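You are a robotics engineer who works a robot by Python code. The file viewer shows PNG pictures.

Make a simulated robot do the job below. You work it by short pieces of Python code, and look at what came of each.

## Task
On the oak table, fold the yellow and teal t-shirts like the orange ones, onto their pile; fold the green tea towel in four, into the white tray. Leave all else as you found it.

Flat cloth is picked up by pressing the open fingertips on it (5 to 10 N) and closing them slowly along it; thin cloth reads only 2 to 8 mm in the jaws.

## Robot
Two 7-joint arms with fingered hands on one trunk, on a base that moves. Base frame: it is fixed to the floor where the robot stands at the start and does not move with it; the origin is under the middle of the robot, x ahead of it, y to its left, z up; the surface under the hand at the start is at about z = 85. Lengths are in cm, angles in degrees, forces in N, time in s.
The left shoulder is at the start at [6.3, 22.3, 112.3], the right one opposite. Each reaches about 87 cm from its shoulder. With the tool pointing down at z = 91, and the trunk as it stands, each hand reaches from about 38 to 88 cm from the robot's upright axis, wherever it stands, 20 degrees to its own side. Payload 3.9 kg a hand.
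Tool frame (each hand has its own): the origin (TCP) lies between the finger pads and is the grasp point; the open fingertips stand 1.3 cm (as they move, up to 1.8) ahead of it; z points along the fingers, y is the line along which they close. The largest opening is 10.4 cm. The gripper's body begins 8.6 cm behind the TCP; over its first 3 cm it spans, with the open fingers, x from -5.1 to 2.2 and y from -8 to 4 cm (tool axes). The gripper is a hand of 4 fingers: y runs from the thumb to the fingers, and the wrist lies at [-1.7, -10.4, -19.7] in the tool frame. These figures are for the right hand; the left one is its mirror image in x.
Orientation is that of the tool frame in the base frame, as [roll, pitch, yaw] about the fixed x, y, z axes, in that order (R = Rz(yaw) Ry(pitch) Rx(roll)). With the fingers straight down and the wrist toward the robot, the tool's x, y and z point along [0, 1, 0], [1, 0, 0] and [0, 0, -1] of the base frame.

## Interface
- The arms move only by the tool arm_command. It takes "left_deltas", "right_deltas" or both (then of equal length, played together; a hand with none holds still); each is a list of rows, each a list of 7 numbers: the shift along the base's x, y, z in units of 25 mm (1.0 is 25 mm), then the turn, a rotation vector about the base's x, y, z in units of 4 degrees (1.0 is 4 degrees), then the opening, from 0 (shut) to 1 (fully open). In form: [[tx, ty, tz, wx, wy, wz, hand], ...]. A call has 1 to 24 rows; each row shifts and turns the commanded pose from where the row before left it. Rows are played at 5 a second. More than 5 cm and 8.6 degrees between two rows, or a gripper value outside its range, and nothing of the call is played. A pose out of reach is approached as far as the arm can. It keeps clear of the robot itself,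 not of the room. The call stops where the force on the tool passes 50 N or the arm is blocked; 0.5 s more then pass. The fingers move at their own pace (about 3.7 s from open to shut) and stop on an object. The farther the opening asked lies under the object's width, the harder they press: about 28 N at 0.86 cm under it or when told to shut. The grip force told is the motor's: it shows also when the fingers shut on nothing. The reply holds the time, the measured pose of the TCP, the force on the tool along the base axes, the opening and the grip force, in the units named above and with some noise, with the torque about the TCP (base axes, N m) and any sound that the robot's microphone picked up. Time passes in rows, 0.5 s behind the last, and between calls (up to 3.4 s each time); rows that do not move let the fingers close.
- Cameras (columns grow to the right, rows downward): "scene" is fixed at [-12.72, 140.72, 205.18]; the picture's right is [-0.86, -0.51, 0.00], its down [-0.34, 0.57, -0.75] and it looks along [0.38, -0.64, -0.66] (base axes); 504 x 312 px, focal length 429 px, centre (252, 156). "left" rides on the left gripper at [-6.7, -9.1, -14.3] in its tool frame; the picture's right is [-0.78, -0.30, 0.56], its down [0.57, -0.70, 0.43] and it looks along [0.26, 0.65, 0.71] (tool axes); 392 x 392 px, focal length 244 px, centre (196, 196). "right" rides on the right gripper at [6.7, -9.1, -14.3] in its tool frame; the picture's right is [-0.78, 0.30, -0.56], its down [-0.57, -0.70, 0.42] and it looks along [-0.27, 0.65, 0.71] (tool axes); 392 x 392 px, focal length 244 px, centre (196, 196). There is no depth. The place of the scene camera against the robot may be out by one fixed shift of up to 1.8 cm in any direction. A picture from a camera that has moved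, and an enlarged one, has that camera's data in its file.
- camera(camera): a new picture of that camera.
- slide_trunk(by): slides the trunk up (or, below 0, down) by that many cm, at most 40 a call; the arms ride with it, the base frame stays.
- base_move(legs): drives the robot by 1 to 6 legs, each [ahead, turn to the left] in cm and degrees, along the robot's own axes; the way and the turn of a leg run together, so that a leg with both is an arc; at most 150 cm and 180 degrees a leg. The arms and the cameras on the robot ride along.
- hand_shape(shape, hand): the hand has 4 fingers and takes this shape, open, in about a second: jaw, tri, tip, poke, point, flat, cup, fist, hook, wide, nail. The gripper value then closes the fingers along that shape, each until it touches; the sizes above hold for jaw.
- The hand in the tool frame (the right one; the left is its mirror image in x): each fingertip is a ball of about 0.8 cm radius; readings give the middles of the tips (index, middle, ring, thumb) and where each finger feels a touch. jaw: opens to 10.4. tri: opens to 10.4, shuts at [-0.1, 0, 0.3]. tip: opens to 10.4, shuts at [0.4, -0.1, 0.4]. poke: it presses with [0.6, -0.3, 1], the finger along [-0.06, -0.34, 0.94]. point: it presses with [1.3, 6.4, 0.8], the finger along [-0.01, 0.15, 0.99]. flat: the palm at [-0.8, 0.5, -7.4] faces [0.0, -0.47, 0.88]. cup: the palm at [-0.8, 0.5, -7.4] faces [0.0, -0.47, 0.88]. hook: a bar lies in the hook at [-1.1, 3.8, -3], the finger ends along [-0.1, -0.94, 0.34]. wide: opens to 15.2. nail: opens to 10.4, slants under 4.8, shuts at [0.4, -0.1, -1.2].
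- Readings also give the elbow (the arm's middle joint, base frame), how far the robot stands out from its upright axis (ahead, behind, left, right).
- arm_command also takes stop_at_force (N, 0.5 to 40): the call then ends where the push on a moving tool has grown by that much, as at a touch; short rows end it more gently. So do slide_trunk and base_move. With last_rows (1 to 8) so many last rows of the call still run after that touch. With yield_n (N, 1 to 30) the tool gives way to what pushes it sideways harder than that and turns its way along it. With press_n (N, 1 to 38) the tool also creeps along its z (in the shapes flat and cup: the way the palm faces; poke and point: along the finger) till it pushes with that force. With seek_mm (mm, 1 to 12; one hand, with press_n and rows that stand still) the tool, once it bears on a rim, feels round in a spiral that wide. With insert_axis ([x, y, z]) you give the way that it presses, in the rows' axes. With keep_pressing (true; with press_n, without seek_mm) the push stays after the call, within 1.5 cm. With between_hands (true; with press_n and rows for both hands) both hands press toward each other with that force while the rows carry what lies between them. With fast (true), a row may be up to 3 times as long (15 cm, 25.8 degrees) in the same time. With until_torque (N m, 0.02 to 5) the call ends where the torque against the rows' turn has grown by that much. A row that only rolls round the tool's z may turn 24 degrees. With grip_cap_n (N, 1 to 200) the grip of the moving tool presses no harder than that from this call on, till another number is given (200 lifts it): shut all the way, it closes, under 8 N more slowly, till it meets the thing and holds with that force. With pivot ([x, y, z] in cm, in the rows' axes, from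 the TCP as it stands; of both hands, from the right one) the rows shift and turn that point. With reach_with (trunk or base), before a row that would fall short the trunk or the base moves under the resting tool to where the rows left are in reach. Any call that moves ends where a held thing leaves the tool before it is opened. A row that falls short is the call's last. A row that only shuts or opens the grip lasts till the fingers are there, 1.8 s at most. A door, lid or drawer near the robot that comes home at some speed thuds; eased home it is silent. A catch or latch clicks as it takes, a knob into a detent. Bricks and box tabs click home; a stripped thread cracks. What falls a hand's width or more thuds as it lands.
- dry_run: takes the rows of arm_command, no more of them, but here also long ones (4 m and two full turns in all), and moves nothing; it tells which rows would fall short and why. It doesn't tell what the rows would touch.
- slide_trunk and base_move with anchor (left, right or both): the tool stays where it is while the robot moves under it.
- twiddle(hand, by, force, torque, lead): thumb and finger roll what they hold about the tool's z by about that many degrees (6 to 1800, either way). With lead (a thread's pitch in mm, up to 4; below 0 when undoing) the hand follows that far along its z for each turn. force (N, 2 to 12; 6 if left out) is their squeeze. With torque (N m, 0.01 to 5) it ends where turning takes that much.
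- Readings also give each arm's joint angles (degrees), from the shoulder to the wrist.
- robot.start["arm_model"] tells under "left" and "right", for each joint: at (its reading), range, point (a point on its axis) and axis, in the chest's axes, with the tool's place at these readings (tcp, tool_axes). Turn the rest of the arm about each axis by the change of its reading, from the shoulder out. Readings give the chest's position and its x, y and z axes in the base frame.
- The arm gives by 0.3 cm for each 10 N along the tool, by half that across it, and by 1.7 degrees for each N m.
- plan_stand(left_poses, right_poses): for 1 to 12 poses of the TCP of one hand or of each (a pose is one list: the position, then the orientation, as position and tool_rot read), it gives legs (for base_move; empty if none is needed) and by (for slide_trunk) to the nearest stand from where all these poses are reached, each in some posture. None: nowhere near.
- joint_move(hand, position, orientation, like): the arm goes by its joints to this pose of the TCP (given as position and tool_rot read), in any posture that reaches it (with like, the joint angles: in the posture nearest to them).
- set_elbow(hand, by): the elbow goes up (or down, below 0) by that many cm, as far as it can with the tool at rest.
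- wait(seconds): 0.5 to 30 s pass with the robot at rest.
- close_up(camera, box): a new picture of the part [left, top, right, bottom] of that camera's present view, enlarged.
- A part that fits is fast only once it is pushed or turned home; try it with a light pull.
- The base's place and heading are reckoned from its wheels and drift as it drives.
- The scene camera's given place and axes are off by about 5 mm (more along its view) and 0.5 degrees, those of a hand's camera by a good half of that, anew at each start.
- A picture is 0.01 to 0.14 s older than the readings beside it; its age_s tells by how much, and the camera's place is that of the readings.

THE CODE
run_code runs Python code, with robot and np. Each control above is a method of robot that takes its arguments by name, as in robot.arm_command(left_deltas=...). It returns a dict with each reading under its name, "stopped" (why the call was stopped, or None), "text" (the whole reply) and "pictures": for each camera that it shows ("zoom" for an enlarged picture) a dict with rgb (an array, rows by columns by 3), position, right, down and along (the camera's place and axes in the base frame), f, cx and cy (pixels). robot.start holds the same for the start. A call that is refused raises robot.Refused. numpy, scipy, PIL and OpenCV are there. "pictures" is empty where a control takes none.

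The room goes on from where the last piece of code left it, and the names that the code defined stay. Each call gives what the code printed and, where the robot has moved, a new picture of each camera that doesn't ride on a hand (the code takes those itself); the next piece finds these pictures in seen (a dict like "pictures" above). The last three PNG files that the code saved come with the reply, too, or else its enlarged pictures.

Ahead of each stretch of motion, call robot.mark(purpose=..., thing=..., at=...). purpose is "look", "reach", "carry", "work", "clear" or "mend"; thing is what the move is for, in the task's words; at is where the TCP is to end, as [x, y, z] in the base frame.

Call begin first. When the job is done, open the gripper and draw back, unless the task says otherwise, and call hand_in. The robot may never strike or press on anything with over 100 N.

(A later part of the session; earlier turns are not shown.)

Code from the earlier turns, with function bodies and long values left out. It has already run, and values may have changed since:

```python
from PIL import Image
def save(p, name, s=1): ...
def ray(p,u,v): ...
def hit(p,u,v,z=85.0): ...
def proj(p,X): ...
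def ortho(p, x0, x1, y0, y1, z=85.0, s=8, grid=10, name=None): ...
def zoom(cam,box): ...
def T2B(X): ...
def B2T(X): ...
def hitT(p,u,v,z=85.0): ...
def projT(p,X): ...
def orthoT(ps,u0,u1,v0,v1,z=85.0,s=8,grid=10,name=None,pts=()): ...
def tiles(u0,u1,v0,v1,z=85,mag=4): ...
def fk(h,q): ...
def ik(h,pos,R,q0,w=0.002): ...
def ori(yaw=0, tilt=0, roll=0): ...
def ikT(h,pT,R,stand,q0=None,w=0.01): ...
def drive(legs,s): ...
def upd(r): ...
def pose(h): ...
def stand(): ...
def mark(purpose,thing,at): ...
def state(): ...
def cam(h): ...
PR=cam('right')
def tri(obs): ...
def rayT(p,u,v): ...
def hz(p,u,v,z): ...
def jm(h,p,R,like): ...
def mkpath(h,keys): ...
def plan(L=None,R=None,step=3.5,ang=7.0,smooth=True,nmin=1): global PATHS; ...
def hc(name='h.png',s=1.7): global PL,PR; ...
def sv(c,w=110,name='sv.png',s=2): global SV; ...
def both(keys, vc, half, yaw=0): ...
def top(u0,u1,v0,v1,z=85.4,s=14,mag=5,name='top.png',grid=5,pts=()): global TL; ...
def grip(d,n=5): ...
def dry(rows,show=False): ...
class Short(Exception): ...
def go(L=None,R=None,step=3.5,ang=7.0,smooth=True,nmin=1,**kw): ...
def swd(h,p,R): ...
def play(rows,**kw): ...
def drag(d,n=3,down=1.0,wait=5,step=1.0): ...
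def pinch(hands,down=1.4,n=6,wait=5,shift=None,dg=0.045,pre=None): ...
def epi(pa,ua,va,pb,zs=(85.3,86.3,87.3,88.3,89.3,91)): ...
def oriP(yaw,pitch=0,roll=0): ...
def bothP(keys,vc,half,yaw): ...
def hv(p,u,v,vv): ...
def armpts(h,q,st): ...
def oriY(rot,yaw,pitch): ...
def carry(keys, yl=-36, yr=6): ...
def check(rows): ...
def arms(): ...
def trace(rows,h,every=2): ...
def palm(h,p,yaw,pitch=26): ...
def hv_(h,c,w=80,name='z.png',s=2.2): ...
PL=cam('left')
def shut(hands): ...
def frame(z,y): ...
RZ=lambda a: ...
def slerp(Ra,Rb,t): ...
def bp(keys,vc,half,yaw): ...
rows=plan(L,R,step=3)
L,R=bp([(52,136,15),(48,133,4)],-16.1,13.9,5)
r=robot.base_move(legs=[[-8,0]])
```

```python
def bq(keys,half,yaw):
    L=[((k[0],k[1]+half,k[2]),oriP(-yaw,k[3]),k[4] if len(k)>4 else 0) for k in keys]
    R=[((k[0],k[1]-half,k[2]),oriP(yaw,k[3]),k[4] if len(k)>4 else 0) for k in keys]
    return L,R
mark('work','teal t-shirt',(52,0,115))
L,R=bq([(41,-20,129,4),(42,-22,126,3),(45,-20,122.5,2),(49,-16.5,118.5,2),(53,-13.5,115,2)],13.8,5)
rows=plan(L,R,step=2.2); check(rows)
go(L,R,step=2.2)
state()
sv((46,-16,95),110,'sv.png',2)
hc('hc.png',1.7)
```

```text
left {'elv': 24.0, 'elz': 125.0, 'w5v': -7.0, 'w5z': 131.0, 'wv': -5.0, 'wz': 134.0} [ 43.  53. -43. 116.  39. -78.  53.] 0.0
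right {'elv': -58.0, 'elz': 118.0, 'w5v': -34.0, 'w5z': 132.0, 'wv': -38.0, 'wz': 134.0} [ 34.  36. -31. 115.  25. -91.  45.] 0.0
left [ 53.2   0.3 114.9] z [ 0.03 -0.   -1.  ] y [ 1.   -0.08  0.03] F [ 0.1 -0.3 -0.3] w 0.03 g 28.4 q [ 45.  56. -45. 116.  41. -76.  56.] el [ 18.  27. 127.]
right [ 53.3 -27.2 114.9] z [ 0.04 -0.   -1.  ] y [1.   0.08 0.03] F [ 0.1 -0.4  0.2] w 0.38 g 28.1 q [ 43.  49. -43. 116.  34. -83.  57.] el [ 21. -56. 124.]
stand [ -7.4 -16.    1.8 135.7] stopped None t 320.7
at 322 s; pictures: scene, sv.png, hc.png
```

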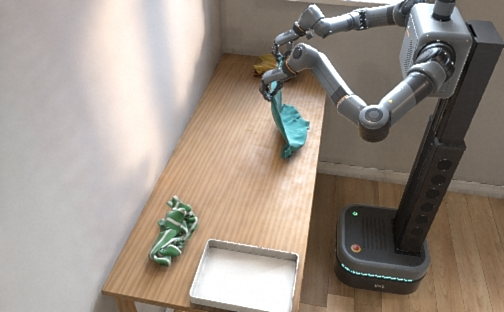

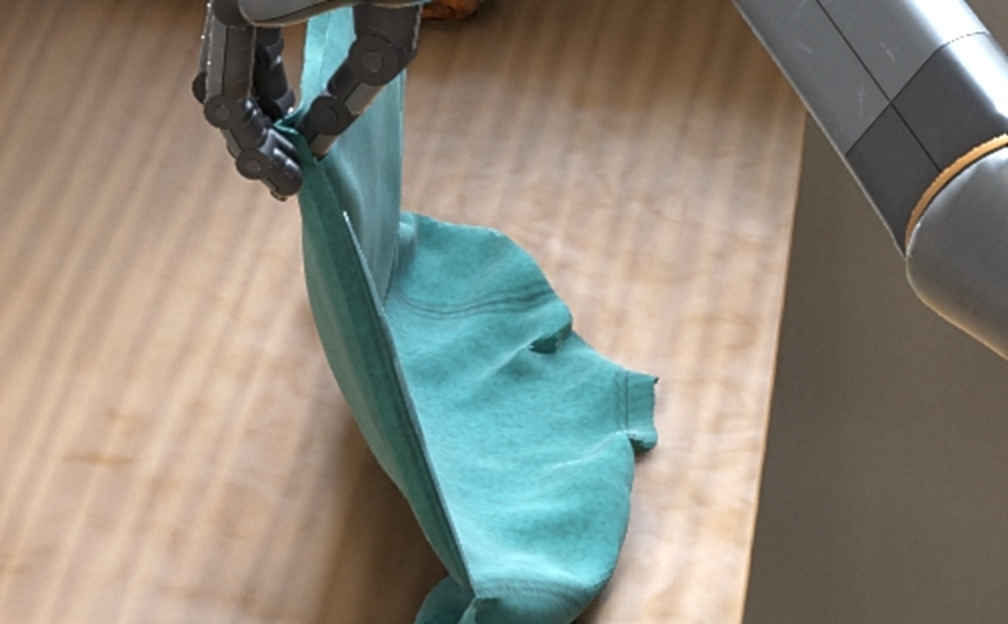

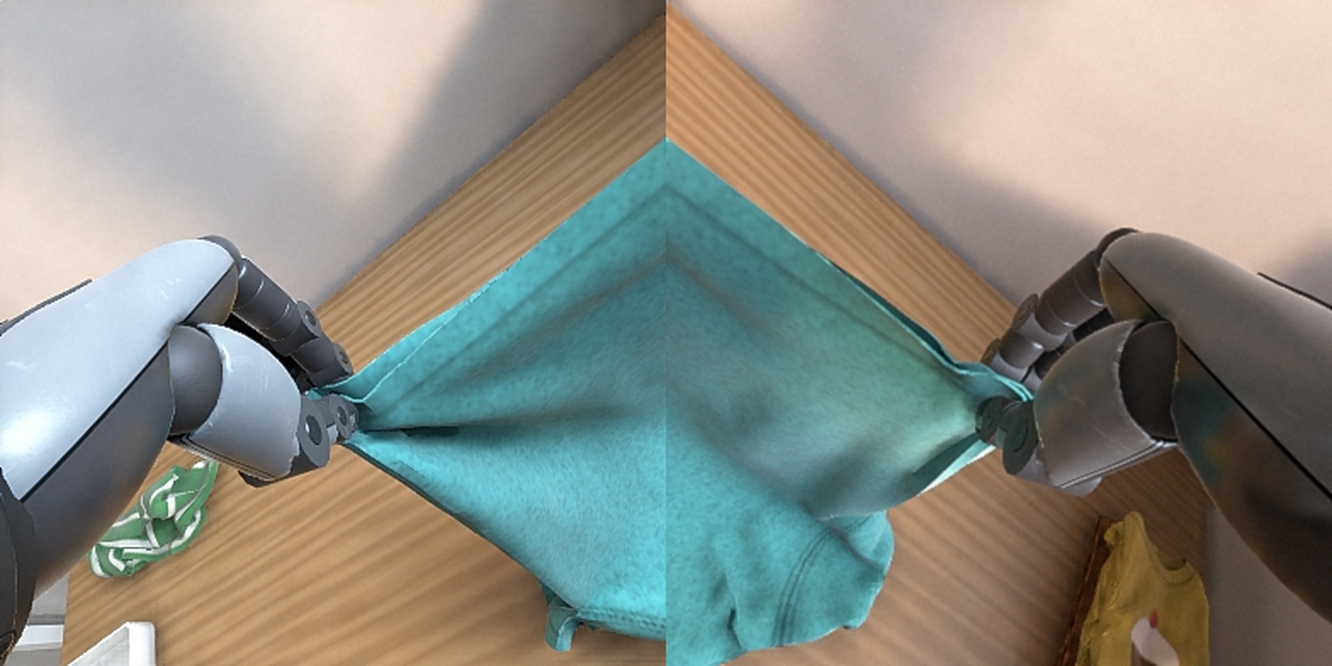

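```python
top(30,70,-50,15,z=85.6,s=12)
hv_('right',(44,-34,86),160,'z.png',2.0)
```

```text
right [ 87. 395.]
at 322 s; pictures: top.png, z.png
```

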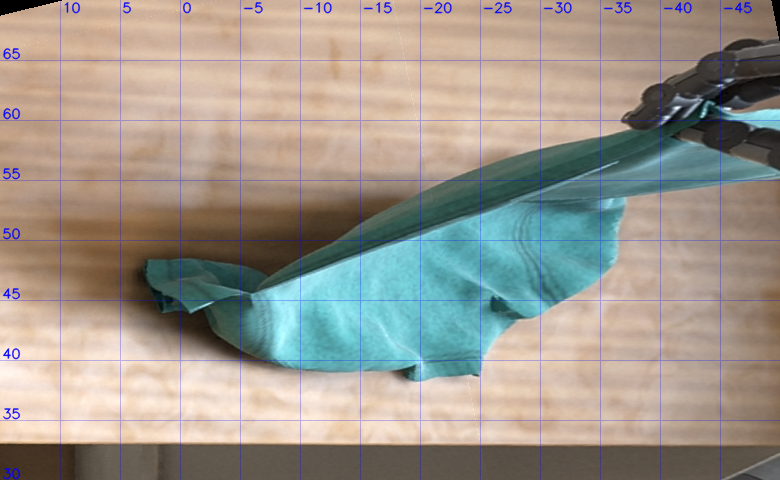

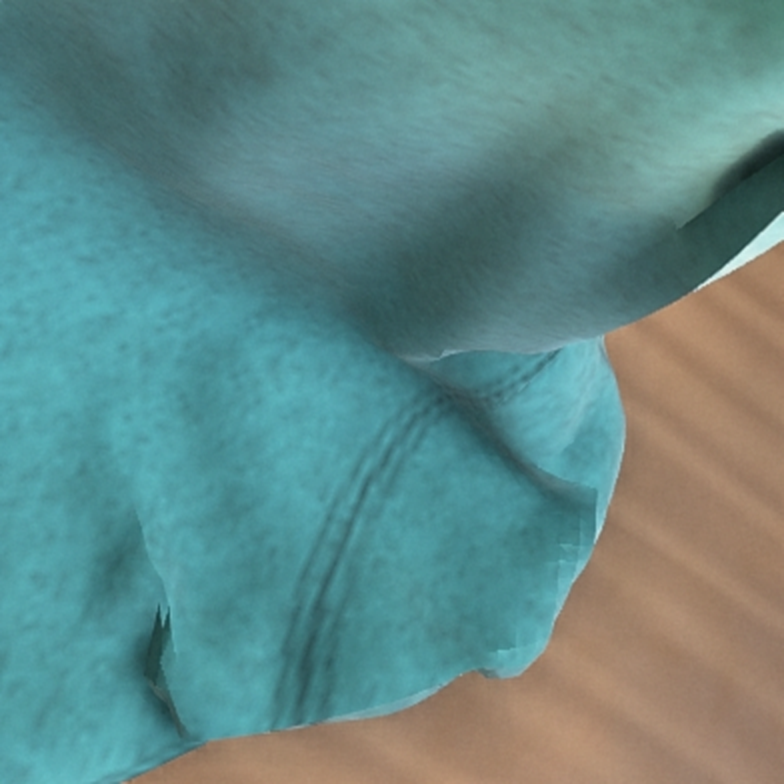

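```python
mark('work','teal t-shirt',(79,-2.5,88))
L,R=bq([(58,-14,110.5,2),(64,-15.2,105,2)],13.8,5)
go(L,R,step=2.5)
r=robot.base_move(legs=[[15,-1.5]],anchor='both'); upd(r); state()
L,R=bq([(70,-15.8,99,0),(76,-16.2,93,-3),(79.5,-16.3,88.8,-5)],13.8,5)
rows=plan(L,R,step=2.2); check(rows); print(dry(rows))
```

```text
left [ 63.6  -1.2 105. ] z [ 0.03  0.   -1.  ] y [ 1.   -0.09  0.03] F [ 0.4  0.1 -0.4] w 0.03 g 28.1 q [ 33.  56. -52. 120.  25. -70.  63.] el [ 30.  28. 123.]
right [ 63.8 -28.9 105. ] z [ 0.03 -0.   -1.  ] y [1.   0.09 0.03] F [ 0.  -0.2  0.3] w 0.38 g 27.9 q [ 30.  51. -49. 119.  23. -73.  60.] el [ 30. -58. 120.]
stand [ 7.500e+00 -1.580e+01  1.000e-01  1.357e+02] stopped None t 327.1
left {'elv': 12.0, 'elz': 120.0, 'w5v': -4.0, 'w5z': 107.0, 'wv': 0.0, 'wz': 109.0} [ 51.  23. -63.  50.  40. -43.  42.] 0.0
right {'elv': -58.0, 'elz': 119.0, 'w5v': -29.0, 'w5z': 107.0, 'wv': -33.0, 'wz': 109.0} [ 49.  23. -58.  50.  38. -44.  39.] 0.0
True
at 327 s; pictures: scene
```

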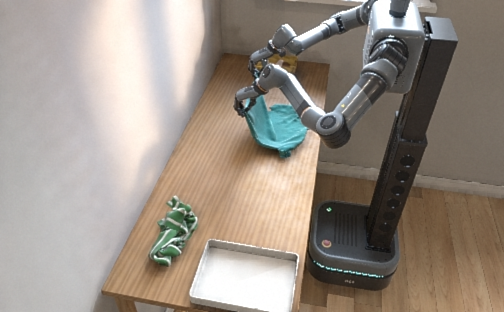

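```python
go(L,R,step=2.2); state()
top(30,92,-50,15,z=85.6,s=12)
hc('hc.png',1.7)
```

```text
left [79.5 -2.4 88.7] z [-0.08  0.   -1.  ] y [ 0.99 -0.09 -0.08] F [ 0.2 -0.2 -0.1] w 0.03 g 27.7 q [ 52.  21. -62.  48.  39. -43.  41.] el [ 39.  11. 120.]
right [ 79.4 -30.1  88.8] z [-0.09  0.   -1.  ] y [ 0.99  0.08 -0.09] F [-0.1 -0.3  0.4] w 0.38 g 28.1 q [ 49.  22. -57.  49.  37. -44.  39.] el [ 39. -43. 120.]
stand [ 7.500e+00 -1.580e+01  1.000e-01  1.357e+02] stopped None t 330.5
at 331 s; pictures: scene, top.png, hc.png
```

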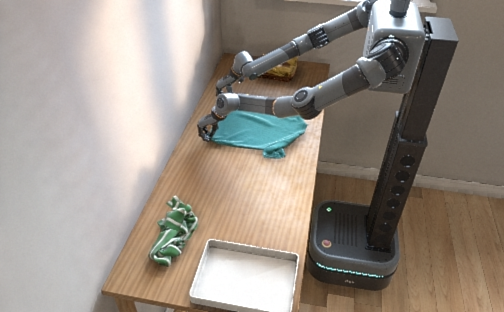

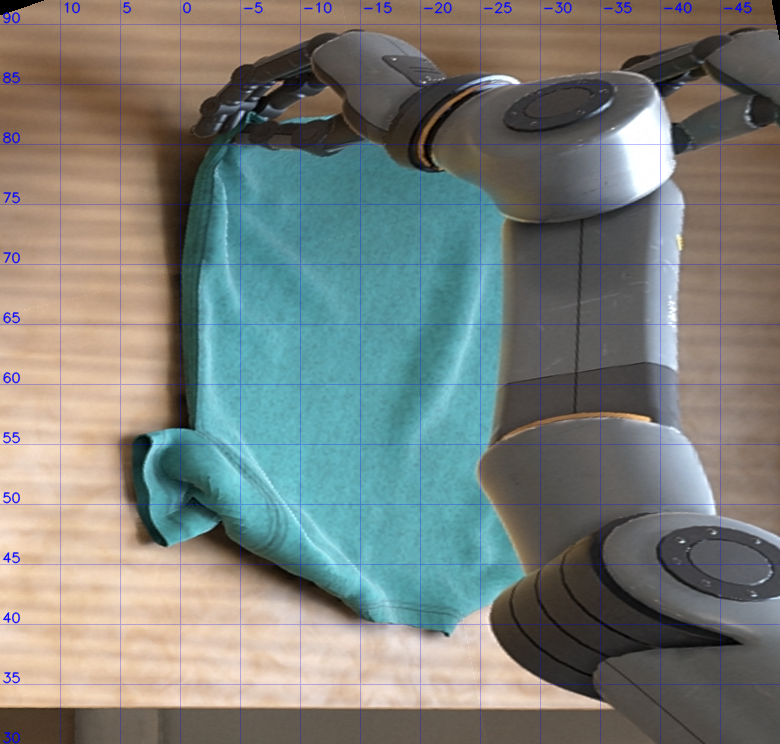

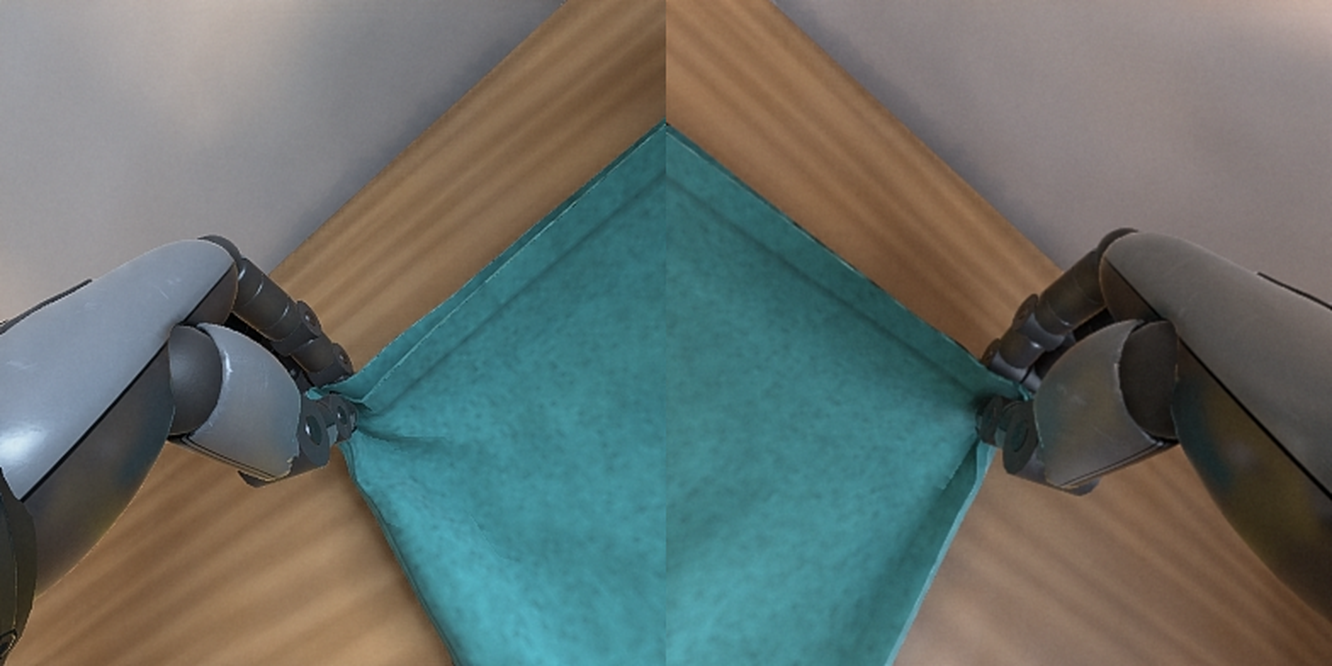

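```python
mark('clear','teal t-shirt',(79.5,-2.4,93))
grip({'left':0.3,'right':0.3},4)
L=[((80,-2,92,),oriP(-5,0),0.4),((70,4,101),oriP(-20,0),0.45),((56,8,103),oriP(-35,-5),0.45)]
R=[((80,-30.5,92),oriP(5,0),0.4),((70,-36,101),oriP(20,0),0.45),((56,-40,103),oriP(35,-5),0.45)]
rows=plan(L,R,step=3.5); check(rows)
mark('reach','teal t-shirt',(56,8,103))
go(L,R,step=3.5); state()
top(30,92,-50,15,z=85.6,s=12)
hc('hc.png',1.7)
```

```text
left {'elv': 11.0, 'elz': 120.0, 'w5v': -4.0, 'w5z': 107.0, 'wv': 0.0, 'wz': 109.0} [ 25.  86. -48. 128.  63. -40.  21.] 0.0
right {'elv': -66.0, 'elz': 119.0, 'w5v': -43.0, 'w5z': 107.0, 'wv': -47.0, 'wz': 109.0} [ 18.  83. -40. 127.  64. -44.  18.] 0.0
left [ 55.9   8.  103.1] z [-0.09 -0.   -1.  ] y [ 0.82 -0.57 -0.07] F [ 0.1  0.2 -0.1] w 4.52 g 0.1 q [ 27.  86. -50. 128.  64. -40.  21.] el [ 22.  35. 134.]
right [ 56.  -40.1 103.1] z [-0.08  0.   -1.  ] y [ 0.82  0.57 -0.07] F [-0.2 -0.5  0.5] w 4.61 g 0.0 q [ 20.  85. -43. 128.  64. -41.  19.] el [ 22. -66. 133.]
stand [ 7.500e+00 -1.580e+01  1.000e-01  1.358e+02] stopped None t 335.7
at 336 s; pictures: scene, top.png, hc.png
```

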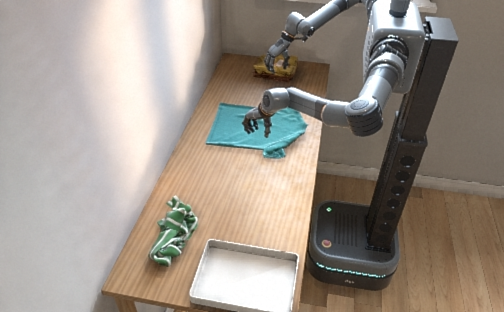

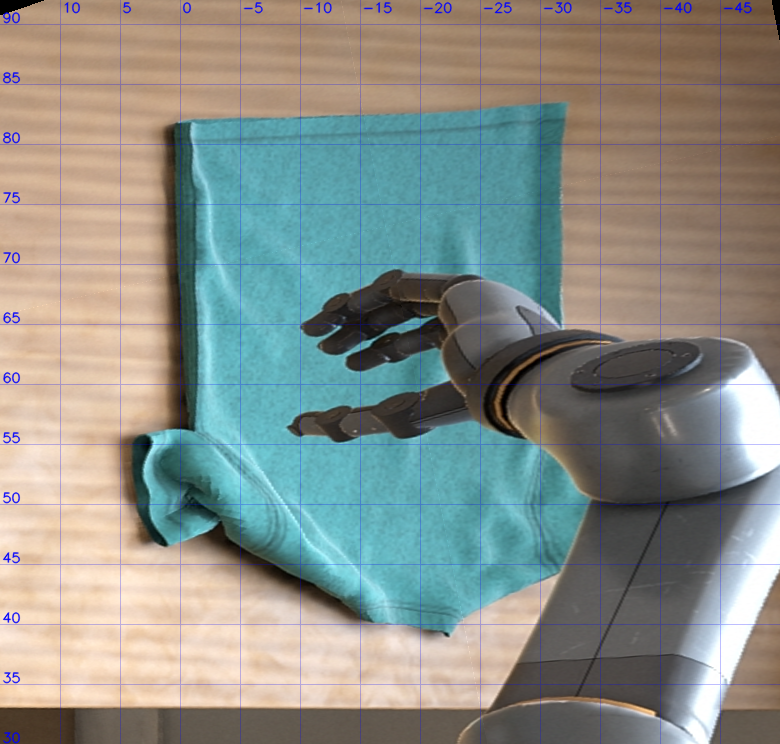

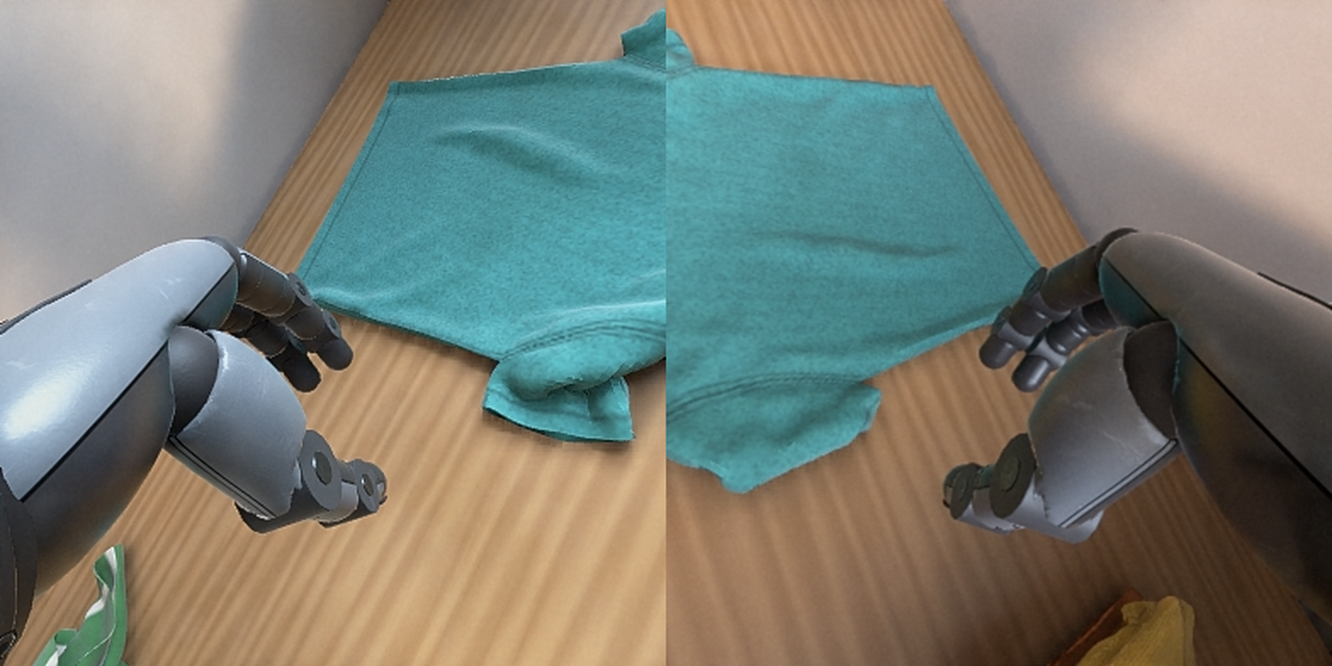

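```python
hv_('left',(50,-2,86),150,'z.png',1.1)
hv_('right',(49,-34,86),150,'z2.png',1.1)
a=Image.open('z.png') if 'Image' in globals() else None
from PIL import Image
a=Image.open('z.png'); b=Image.open('z2.png')
im=Image.new('RGB',(a.width+b.width,a.height)); im.paste(a,(0,0)); im.paste(b,(a.width,0)); im=im.resize((im.width*2,im.height*2),Image.LANCZOS); im.save('zz.png')
orthoT([PL,PR],36,88,-45,12,z=85.8,s=14,grid=5,name='o.png')
sv((47,-8,86),60,'sv.png',2)
import os
os.remove('z.png'); os.remove('z2.png')
```

```text
left [344. 224.]
right [ 50. 259.]
at 336 s; pictures: zz.png, o.png, sv.png
```

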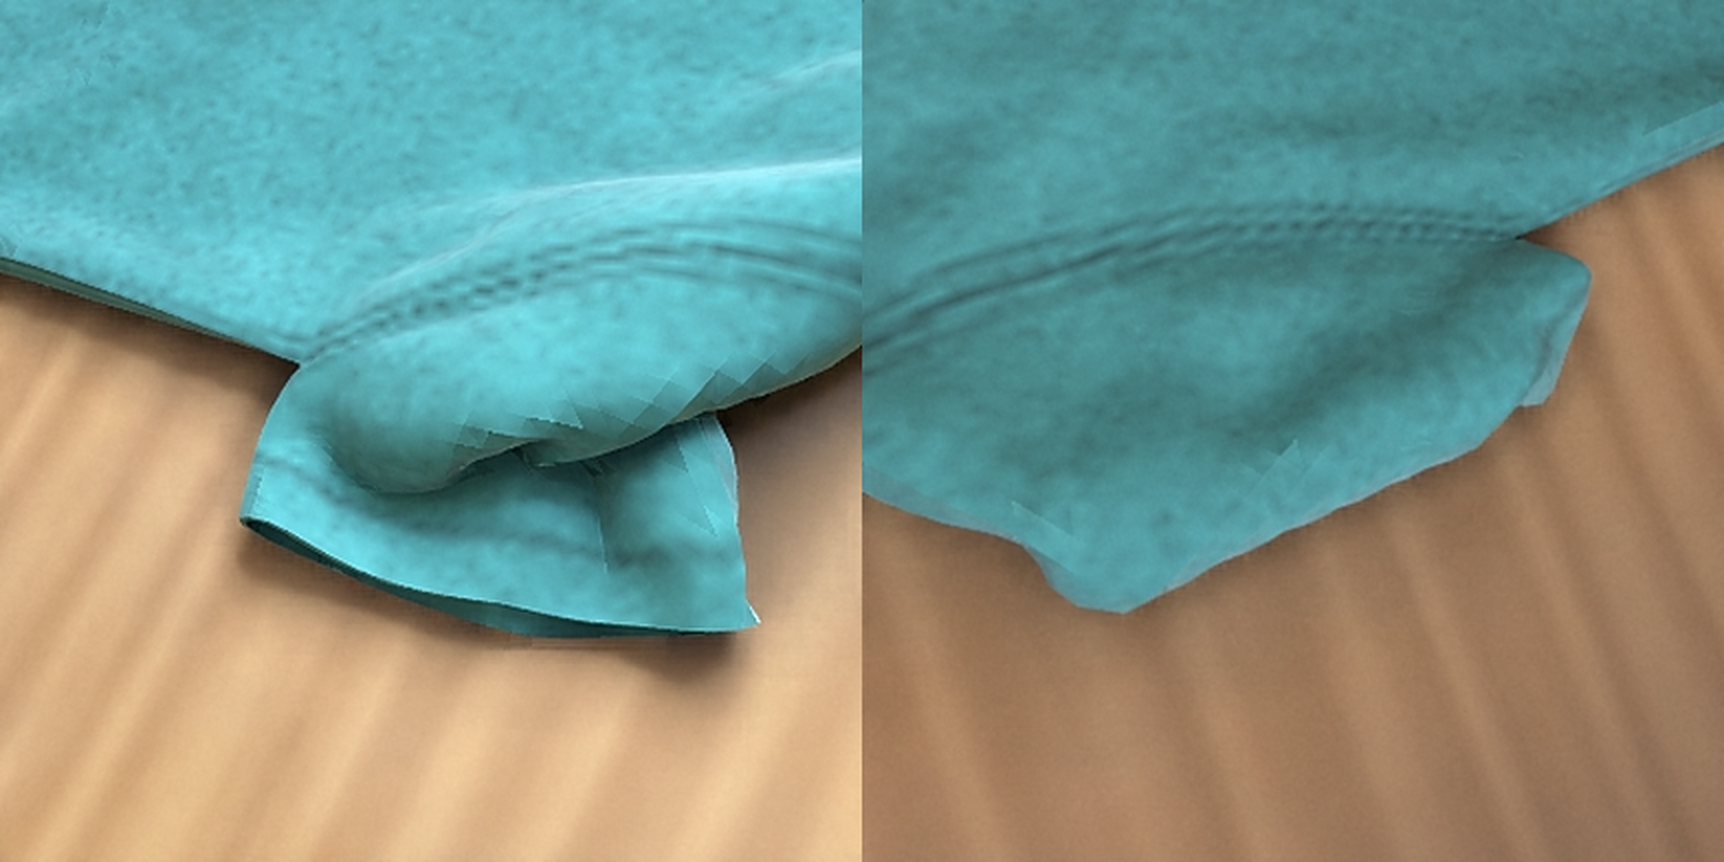

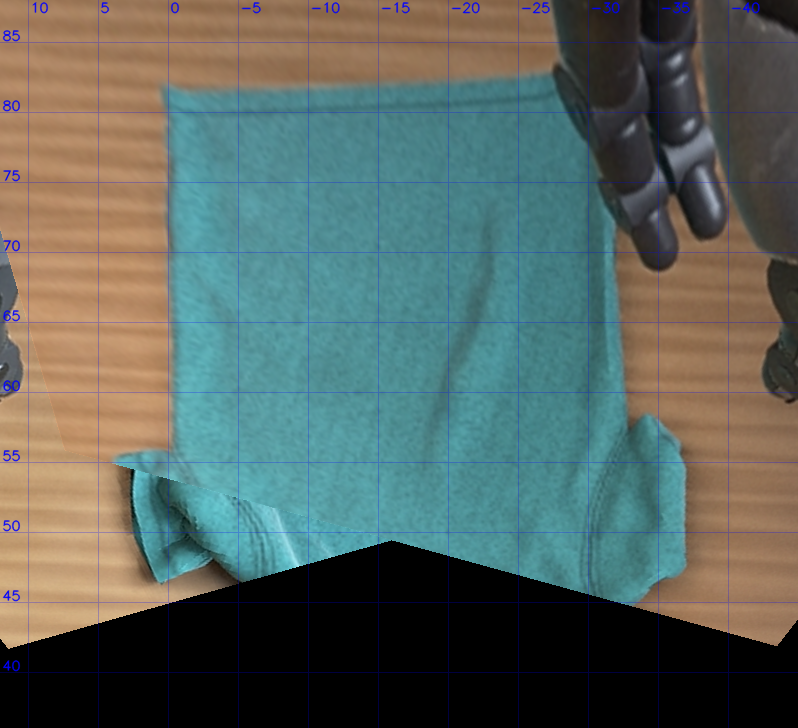

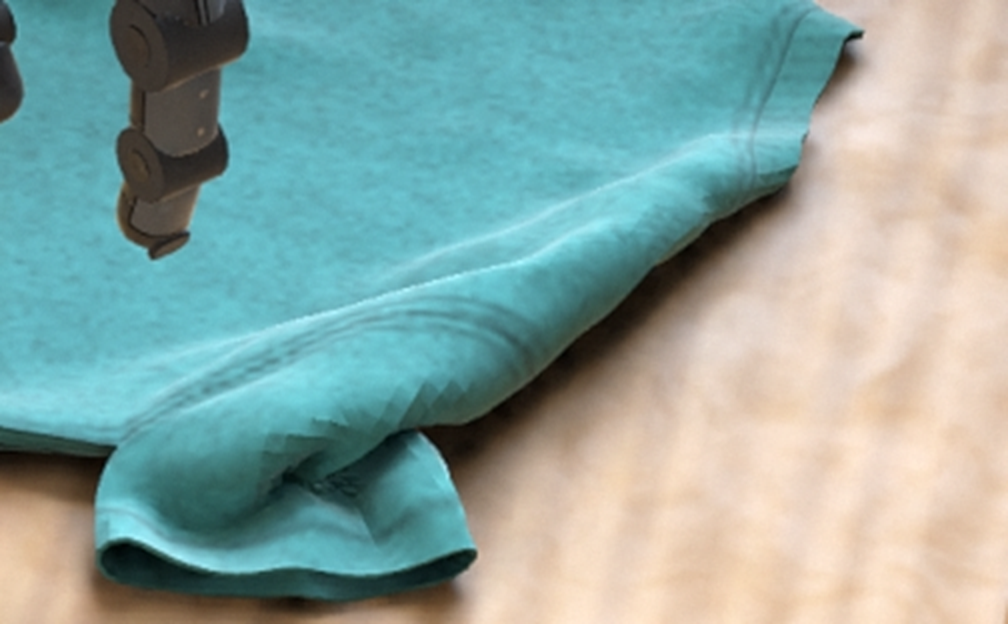

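```python
np.set_printoptions(suppress=True,precision=2)
print('ori(72,50)',ori(72,50)[:,2],ori(72,50)[:,1]); print('oriP(72,50)',oriP(72,50)[:,2],oriP(72,50)[:,1])
print('ori(-10,0,26)',ori(-10,0,26)[:,2],ori(-10,0,26)[:,1]); print('oriP(-10,0,26)',oriP(-10,0,26)[:,2],oriP(-10,0,26)[:,1])
L=[((68,5,100),oriP(-20,0),0.4),((79,-1,94),oriP(-10,0),0.36),((80.6,-1.6,88.5),oriP(-10,0),0.36)]
R=[((54,-26,102),oriP(55,0),0.4),((50,-6,96),oriP(85,0),0.3),((48.8,0.9,91),oriP(92,0),0.28)]
rows=plan(L,R,step=3.5); check(rows); print(dry(rows))
```

```text
ori(72,50) [ 0.24  0.73 -0.64] [0.2  0.61 0.77]
oriP(72,50) [ 0.77  0.   -0.64] [0.2  0.95 0.24]
ori(-10,0,26) [ 0.08  0.43 -0.9 ] [ 0.98 -0.17  0.  ]
oriP(-10,0,26) [ 0.    0.44 -0.9 ] [ 0.98 -0.16 -0.08]
left {'elv': 12.0, 'elz': 120.0, 'w5v': -2.0, 'w5z': 106.0, 'wv': 2.0, 'wz': 108.0} [ 50.  24. -63.  49.  39. -36.  38.] 0.0
right {'elv': -66.0, 'elz': 117.0, 'w5v': -44.0, 'w5z': 112.0, 'wv': -47.0, 'wz': 111.0} [ 47.  18. -76.  92.  58. -47. -14.] 0.0
True
at 336 s; pictures: scene
```

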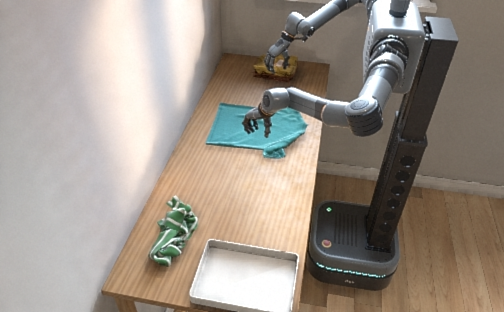

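```python
mark('reach','teal t-shirt',(48.8,0.9,89))
go(L,R,step=3.5); state()
hc('hc.png',1.7)
orthoT([PR],38,62,-14,12,z=86.2,s=24,grid=2,name='o.png')
```

```text
left [80.7 -1.7 88.5] z [ 0.    0.01 -1.  ] y [ 0.98 -0.18  0.  ] F [ 0.3  0.3 -0.2] w 3.74 g 0.2 q [ 51.  22. -63.  46.  39. -35.  36.] el [ 39.  12. 120.]
right [48.8  1.  91. ] z [-0. -0. -1.] y [-0.04  1.   -0.  ] F [ 0.  -0.5  0.3] w 2.9 g 0.1 q [ 47.  18. -76.  92.  58. -48. -15.] el [ 37. -41. 117.]
stand [  7.5 -15.8   0.1 135.7] stopped None t 339.5
at 340 s; pictures: scene, hc.png, o.png
```

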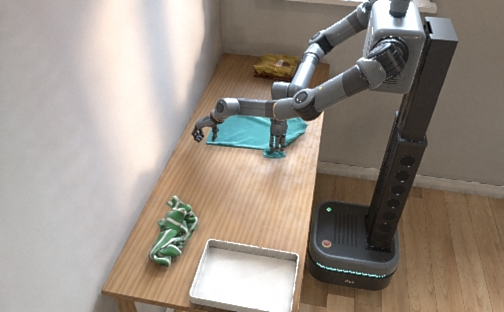

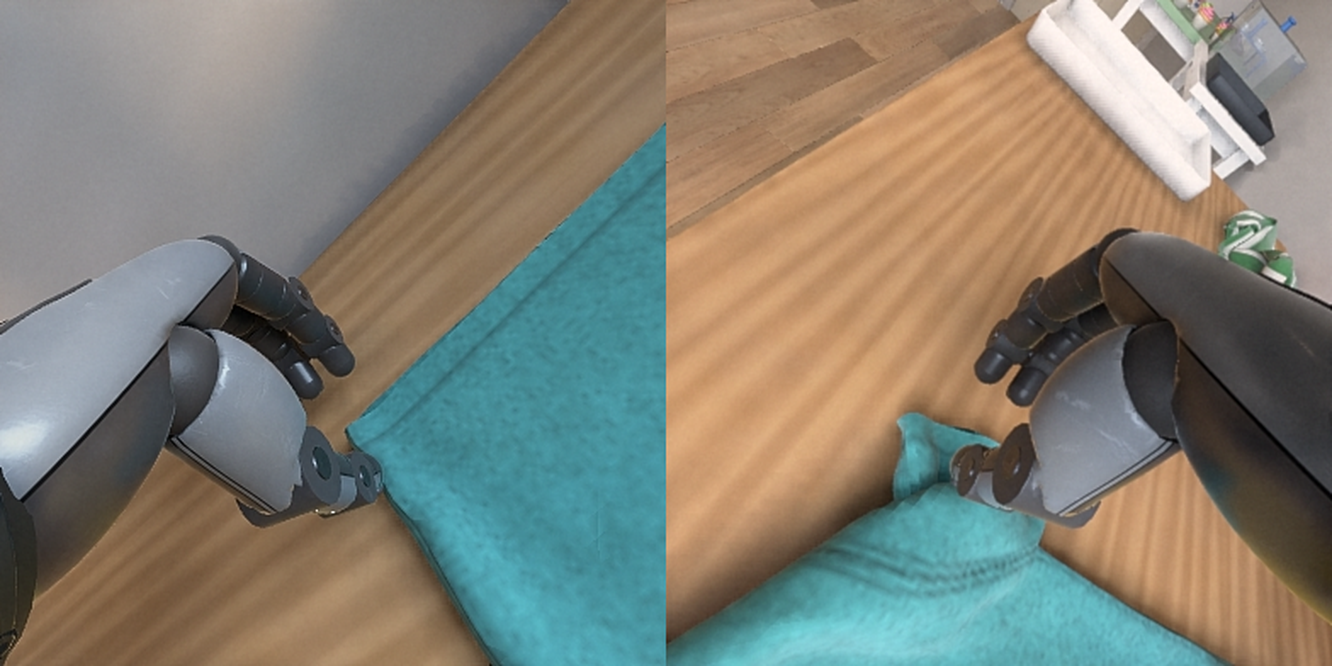

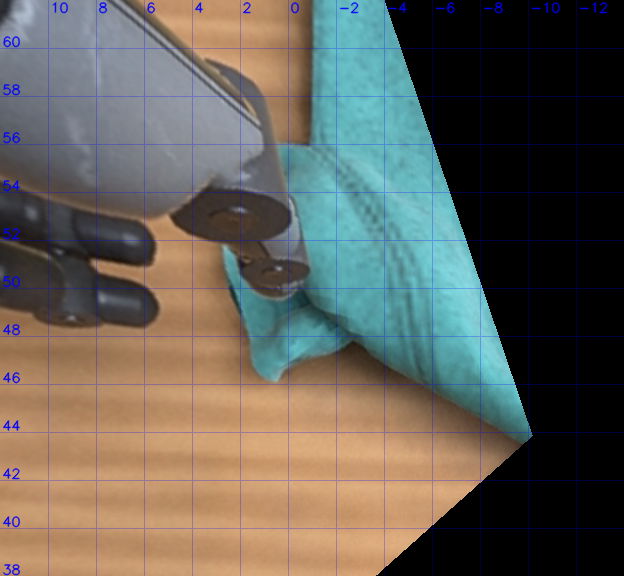

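```python
print(hz(PL,347/1.7,432/1.7,86))
go([((80.5,-2.0,88.3),oriP(-10,0),0.36)],[((48.5,1.1,88.3),oriP(92,0),0.28)],step=2)
pinch(['left','right'],down=1.4,n=6)
hc('hc.png',1.7)
```

```text
[81.33 -0.84 86.  ]
left [80.5 -2.  86.4] z [ 0.   -0.01 -1.  ] y [ 0.98 -0.18  0.  ] F [-1.7  0.6  5.6] w 0.67 g 27.6 q [ 51.  18. -63.  39.  40. -31.  34.] el [ 39.   9. 119.]
right [48.4  1.2 86.2] z [ 0.    0.01 -1.  ] y [-0.04  1.    0.01] F [ 0.2 -0.7  6.2] w 0.46 g 28.2 q [ 44.  15. -78.  84.  58. -42. -20.] el [ 36. -40. 116.]
stand [  7.5 -15.8   0.1 135.7] stopped None t 346.0
at 346 s; pictures: scene, hc.png
```

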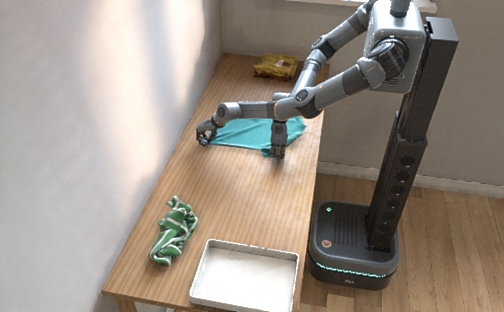

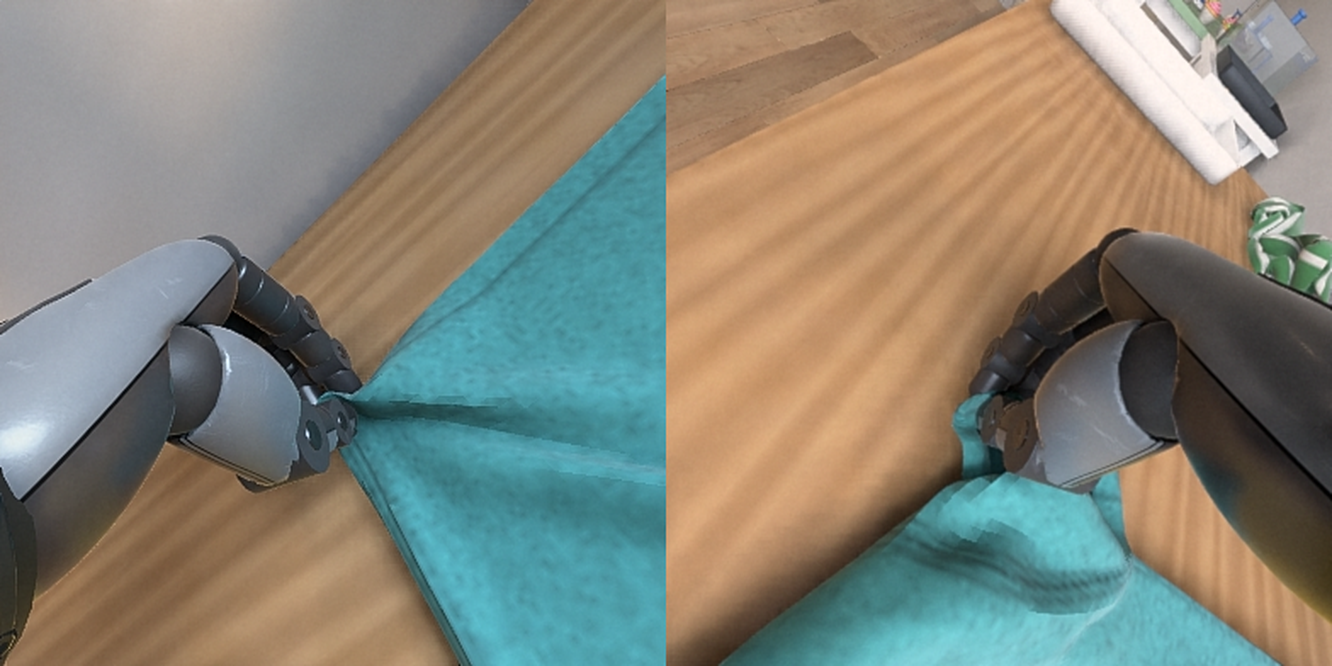

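```python
mark('work','teal t-shirt',(46.5,7.2,90))
go([((80.4,-1.8,87.3),oriP(-10,0),0),((80.4,-1.6,87.6),oriP(-10,0),0)],[((47,3.5,90),ori(85,0),0),((46.3,7.0,90.5),ori(70,0),0)],step=1.5)
state()
hc('hc.png',1.7)
top(30,92,-50,15,z=85.6,s=12)
```

```text
left [80.3 -1.6 87.2] z [-0.01  0.   -1.  ] y [ 0.99 -0.17 -0.01] F [-1.1  0.5 -0.1] w 0.61 g 28.1 q [ 50.  21. -62.  44.  39. -34.  36.] el [ 39.  11. 119.]
right [46.3  6.9 90.1] z [-0.01 -0.01 -1.  ] y [ 0.35  0.94 -0.01] F [ 1.7 -1.1  0.2] w 0.41 g 27.8 q [ 36.   6. -76.  87.  26. -52.  17.] el [ 33. -36. 113.]
stand [  7.5 -15.8   0.1 135.7] stopped None t 348.4
at 348 s; pictures: scene, hc.png, top.png
```

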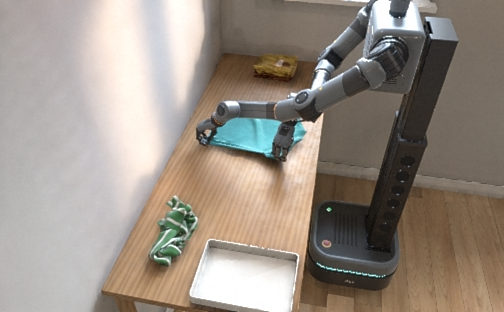

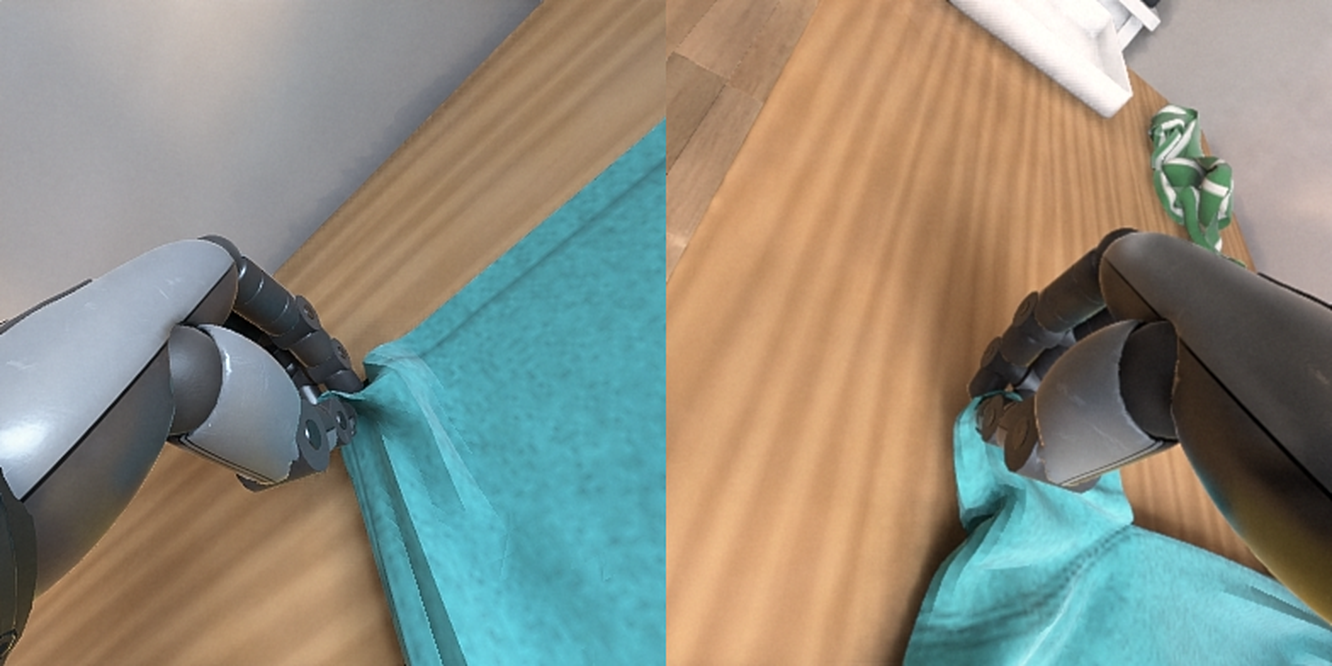

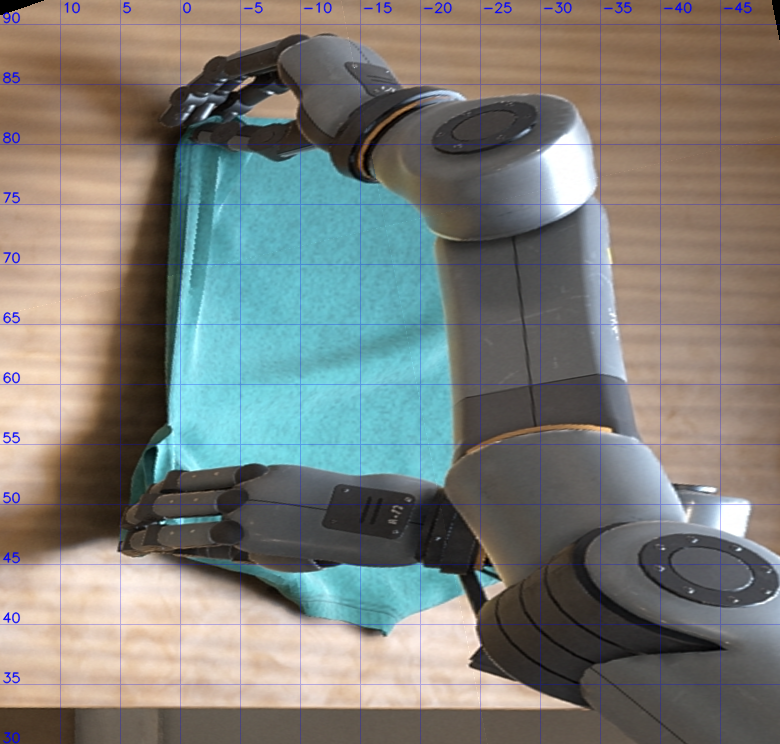

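```python
sv((45,-5,87),60,'sv.png',2)
hv_('right',(46,-2,87),200,'z.png',2)
orthoT([PL,PR],36,88,-45,12,z=85.8,s=14,grid=5,name='o.png')
```

```text
right [161. 393.]
at 348 s; pictures: sv.png, z.png, o.png
```

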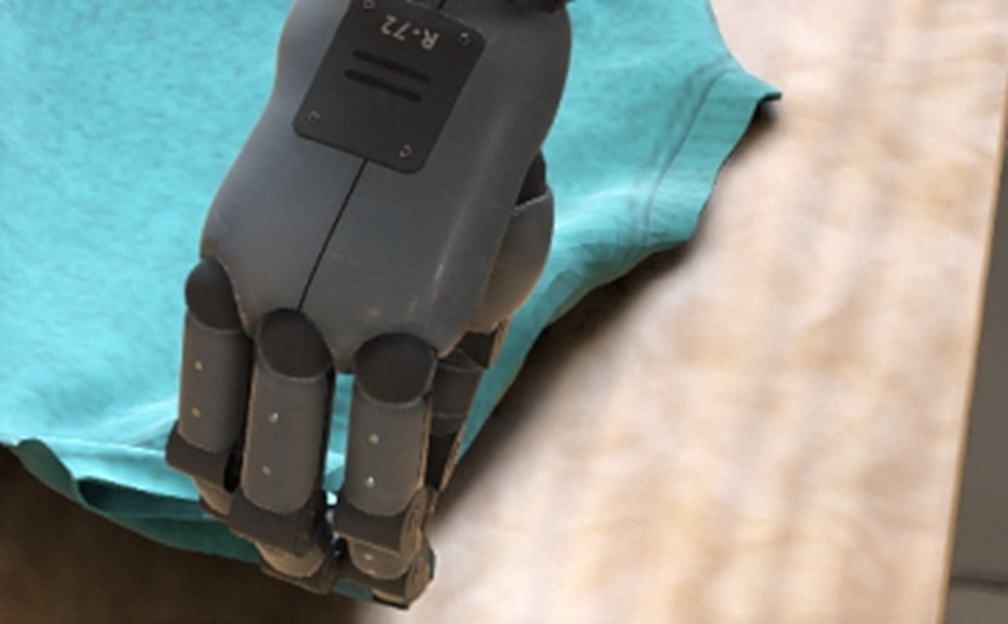

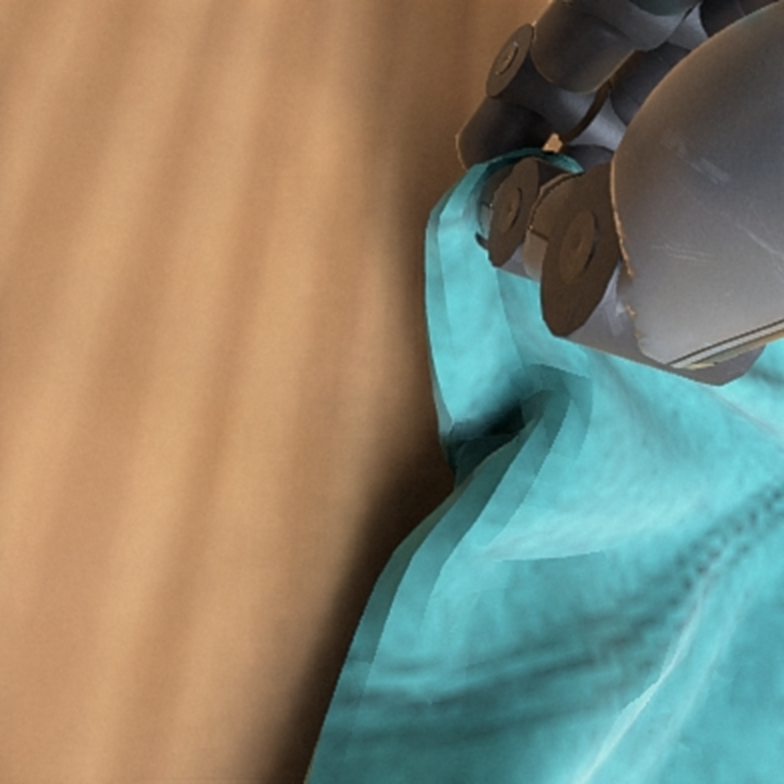

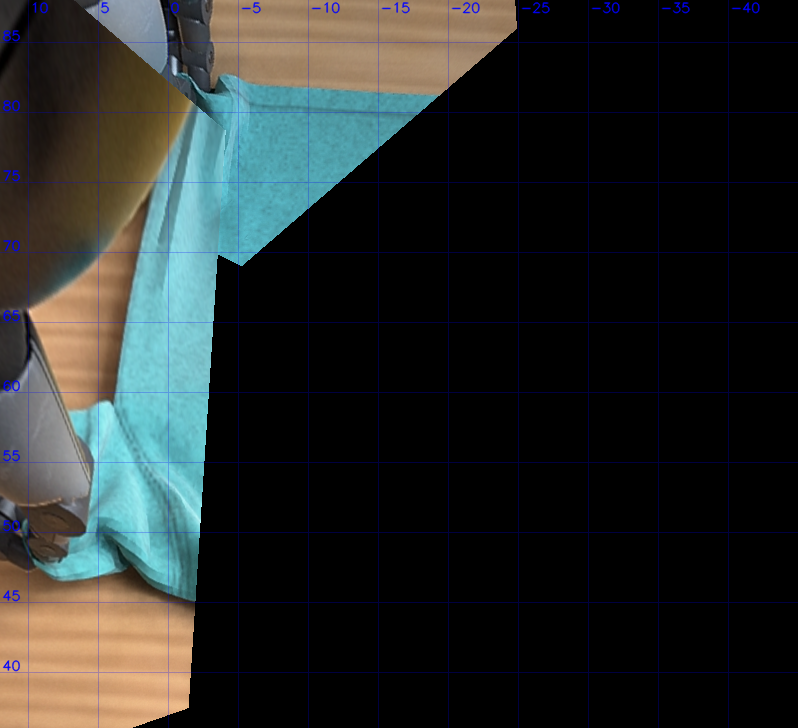

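```python
mark('work','teal t-shirt',(48,2,101))
go([((80.2,-1.8,88.5),oriP(-10,0),0),((80.0,-2.5,90),oriP(-10,0,4),0)],[((47.2,5.5,95),ori(70,0),0),((48,2.5,101),ori(70,0),0)],step=2)
state()
sv((45,-5,90),70,'sv.png',2)
hc('hc.png',1.7)
```

```text
left [80.1 -2.5 90.1] z [-0.    0.07 -1.  ] y [ 0.98 -0.17 -0.01] F [-0.4 -0.1  0.3] w 0.61 g 27.8 q [ 56.  28. -77.  54.  40. -37.  49.] el [ 40.  13. 122.]
right [ 48.    2.5 101. ] z [ 0. -0. -1.] y [0.34 0.94 0.  ] F [ 1.  -0.7 -0.1] w 0.41 g 28.3 q [ 40.  16. -67. 107.  33. -66.  17.] el [ 35. -41. 115.]
stand [  7.5 -15.8   0.1 135.7] stopped None t 350.6
at 351 s; pictures: scene, sv.png, hc.png
```

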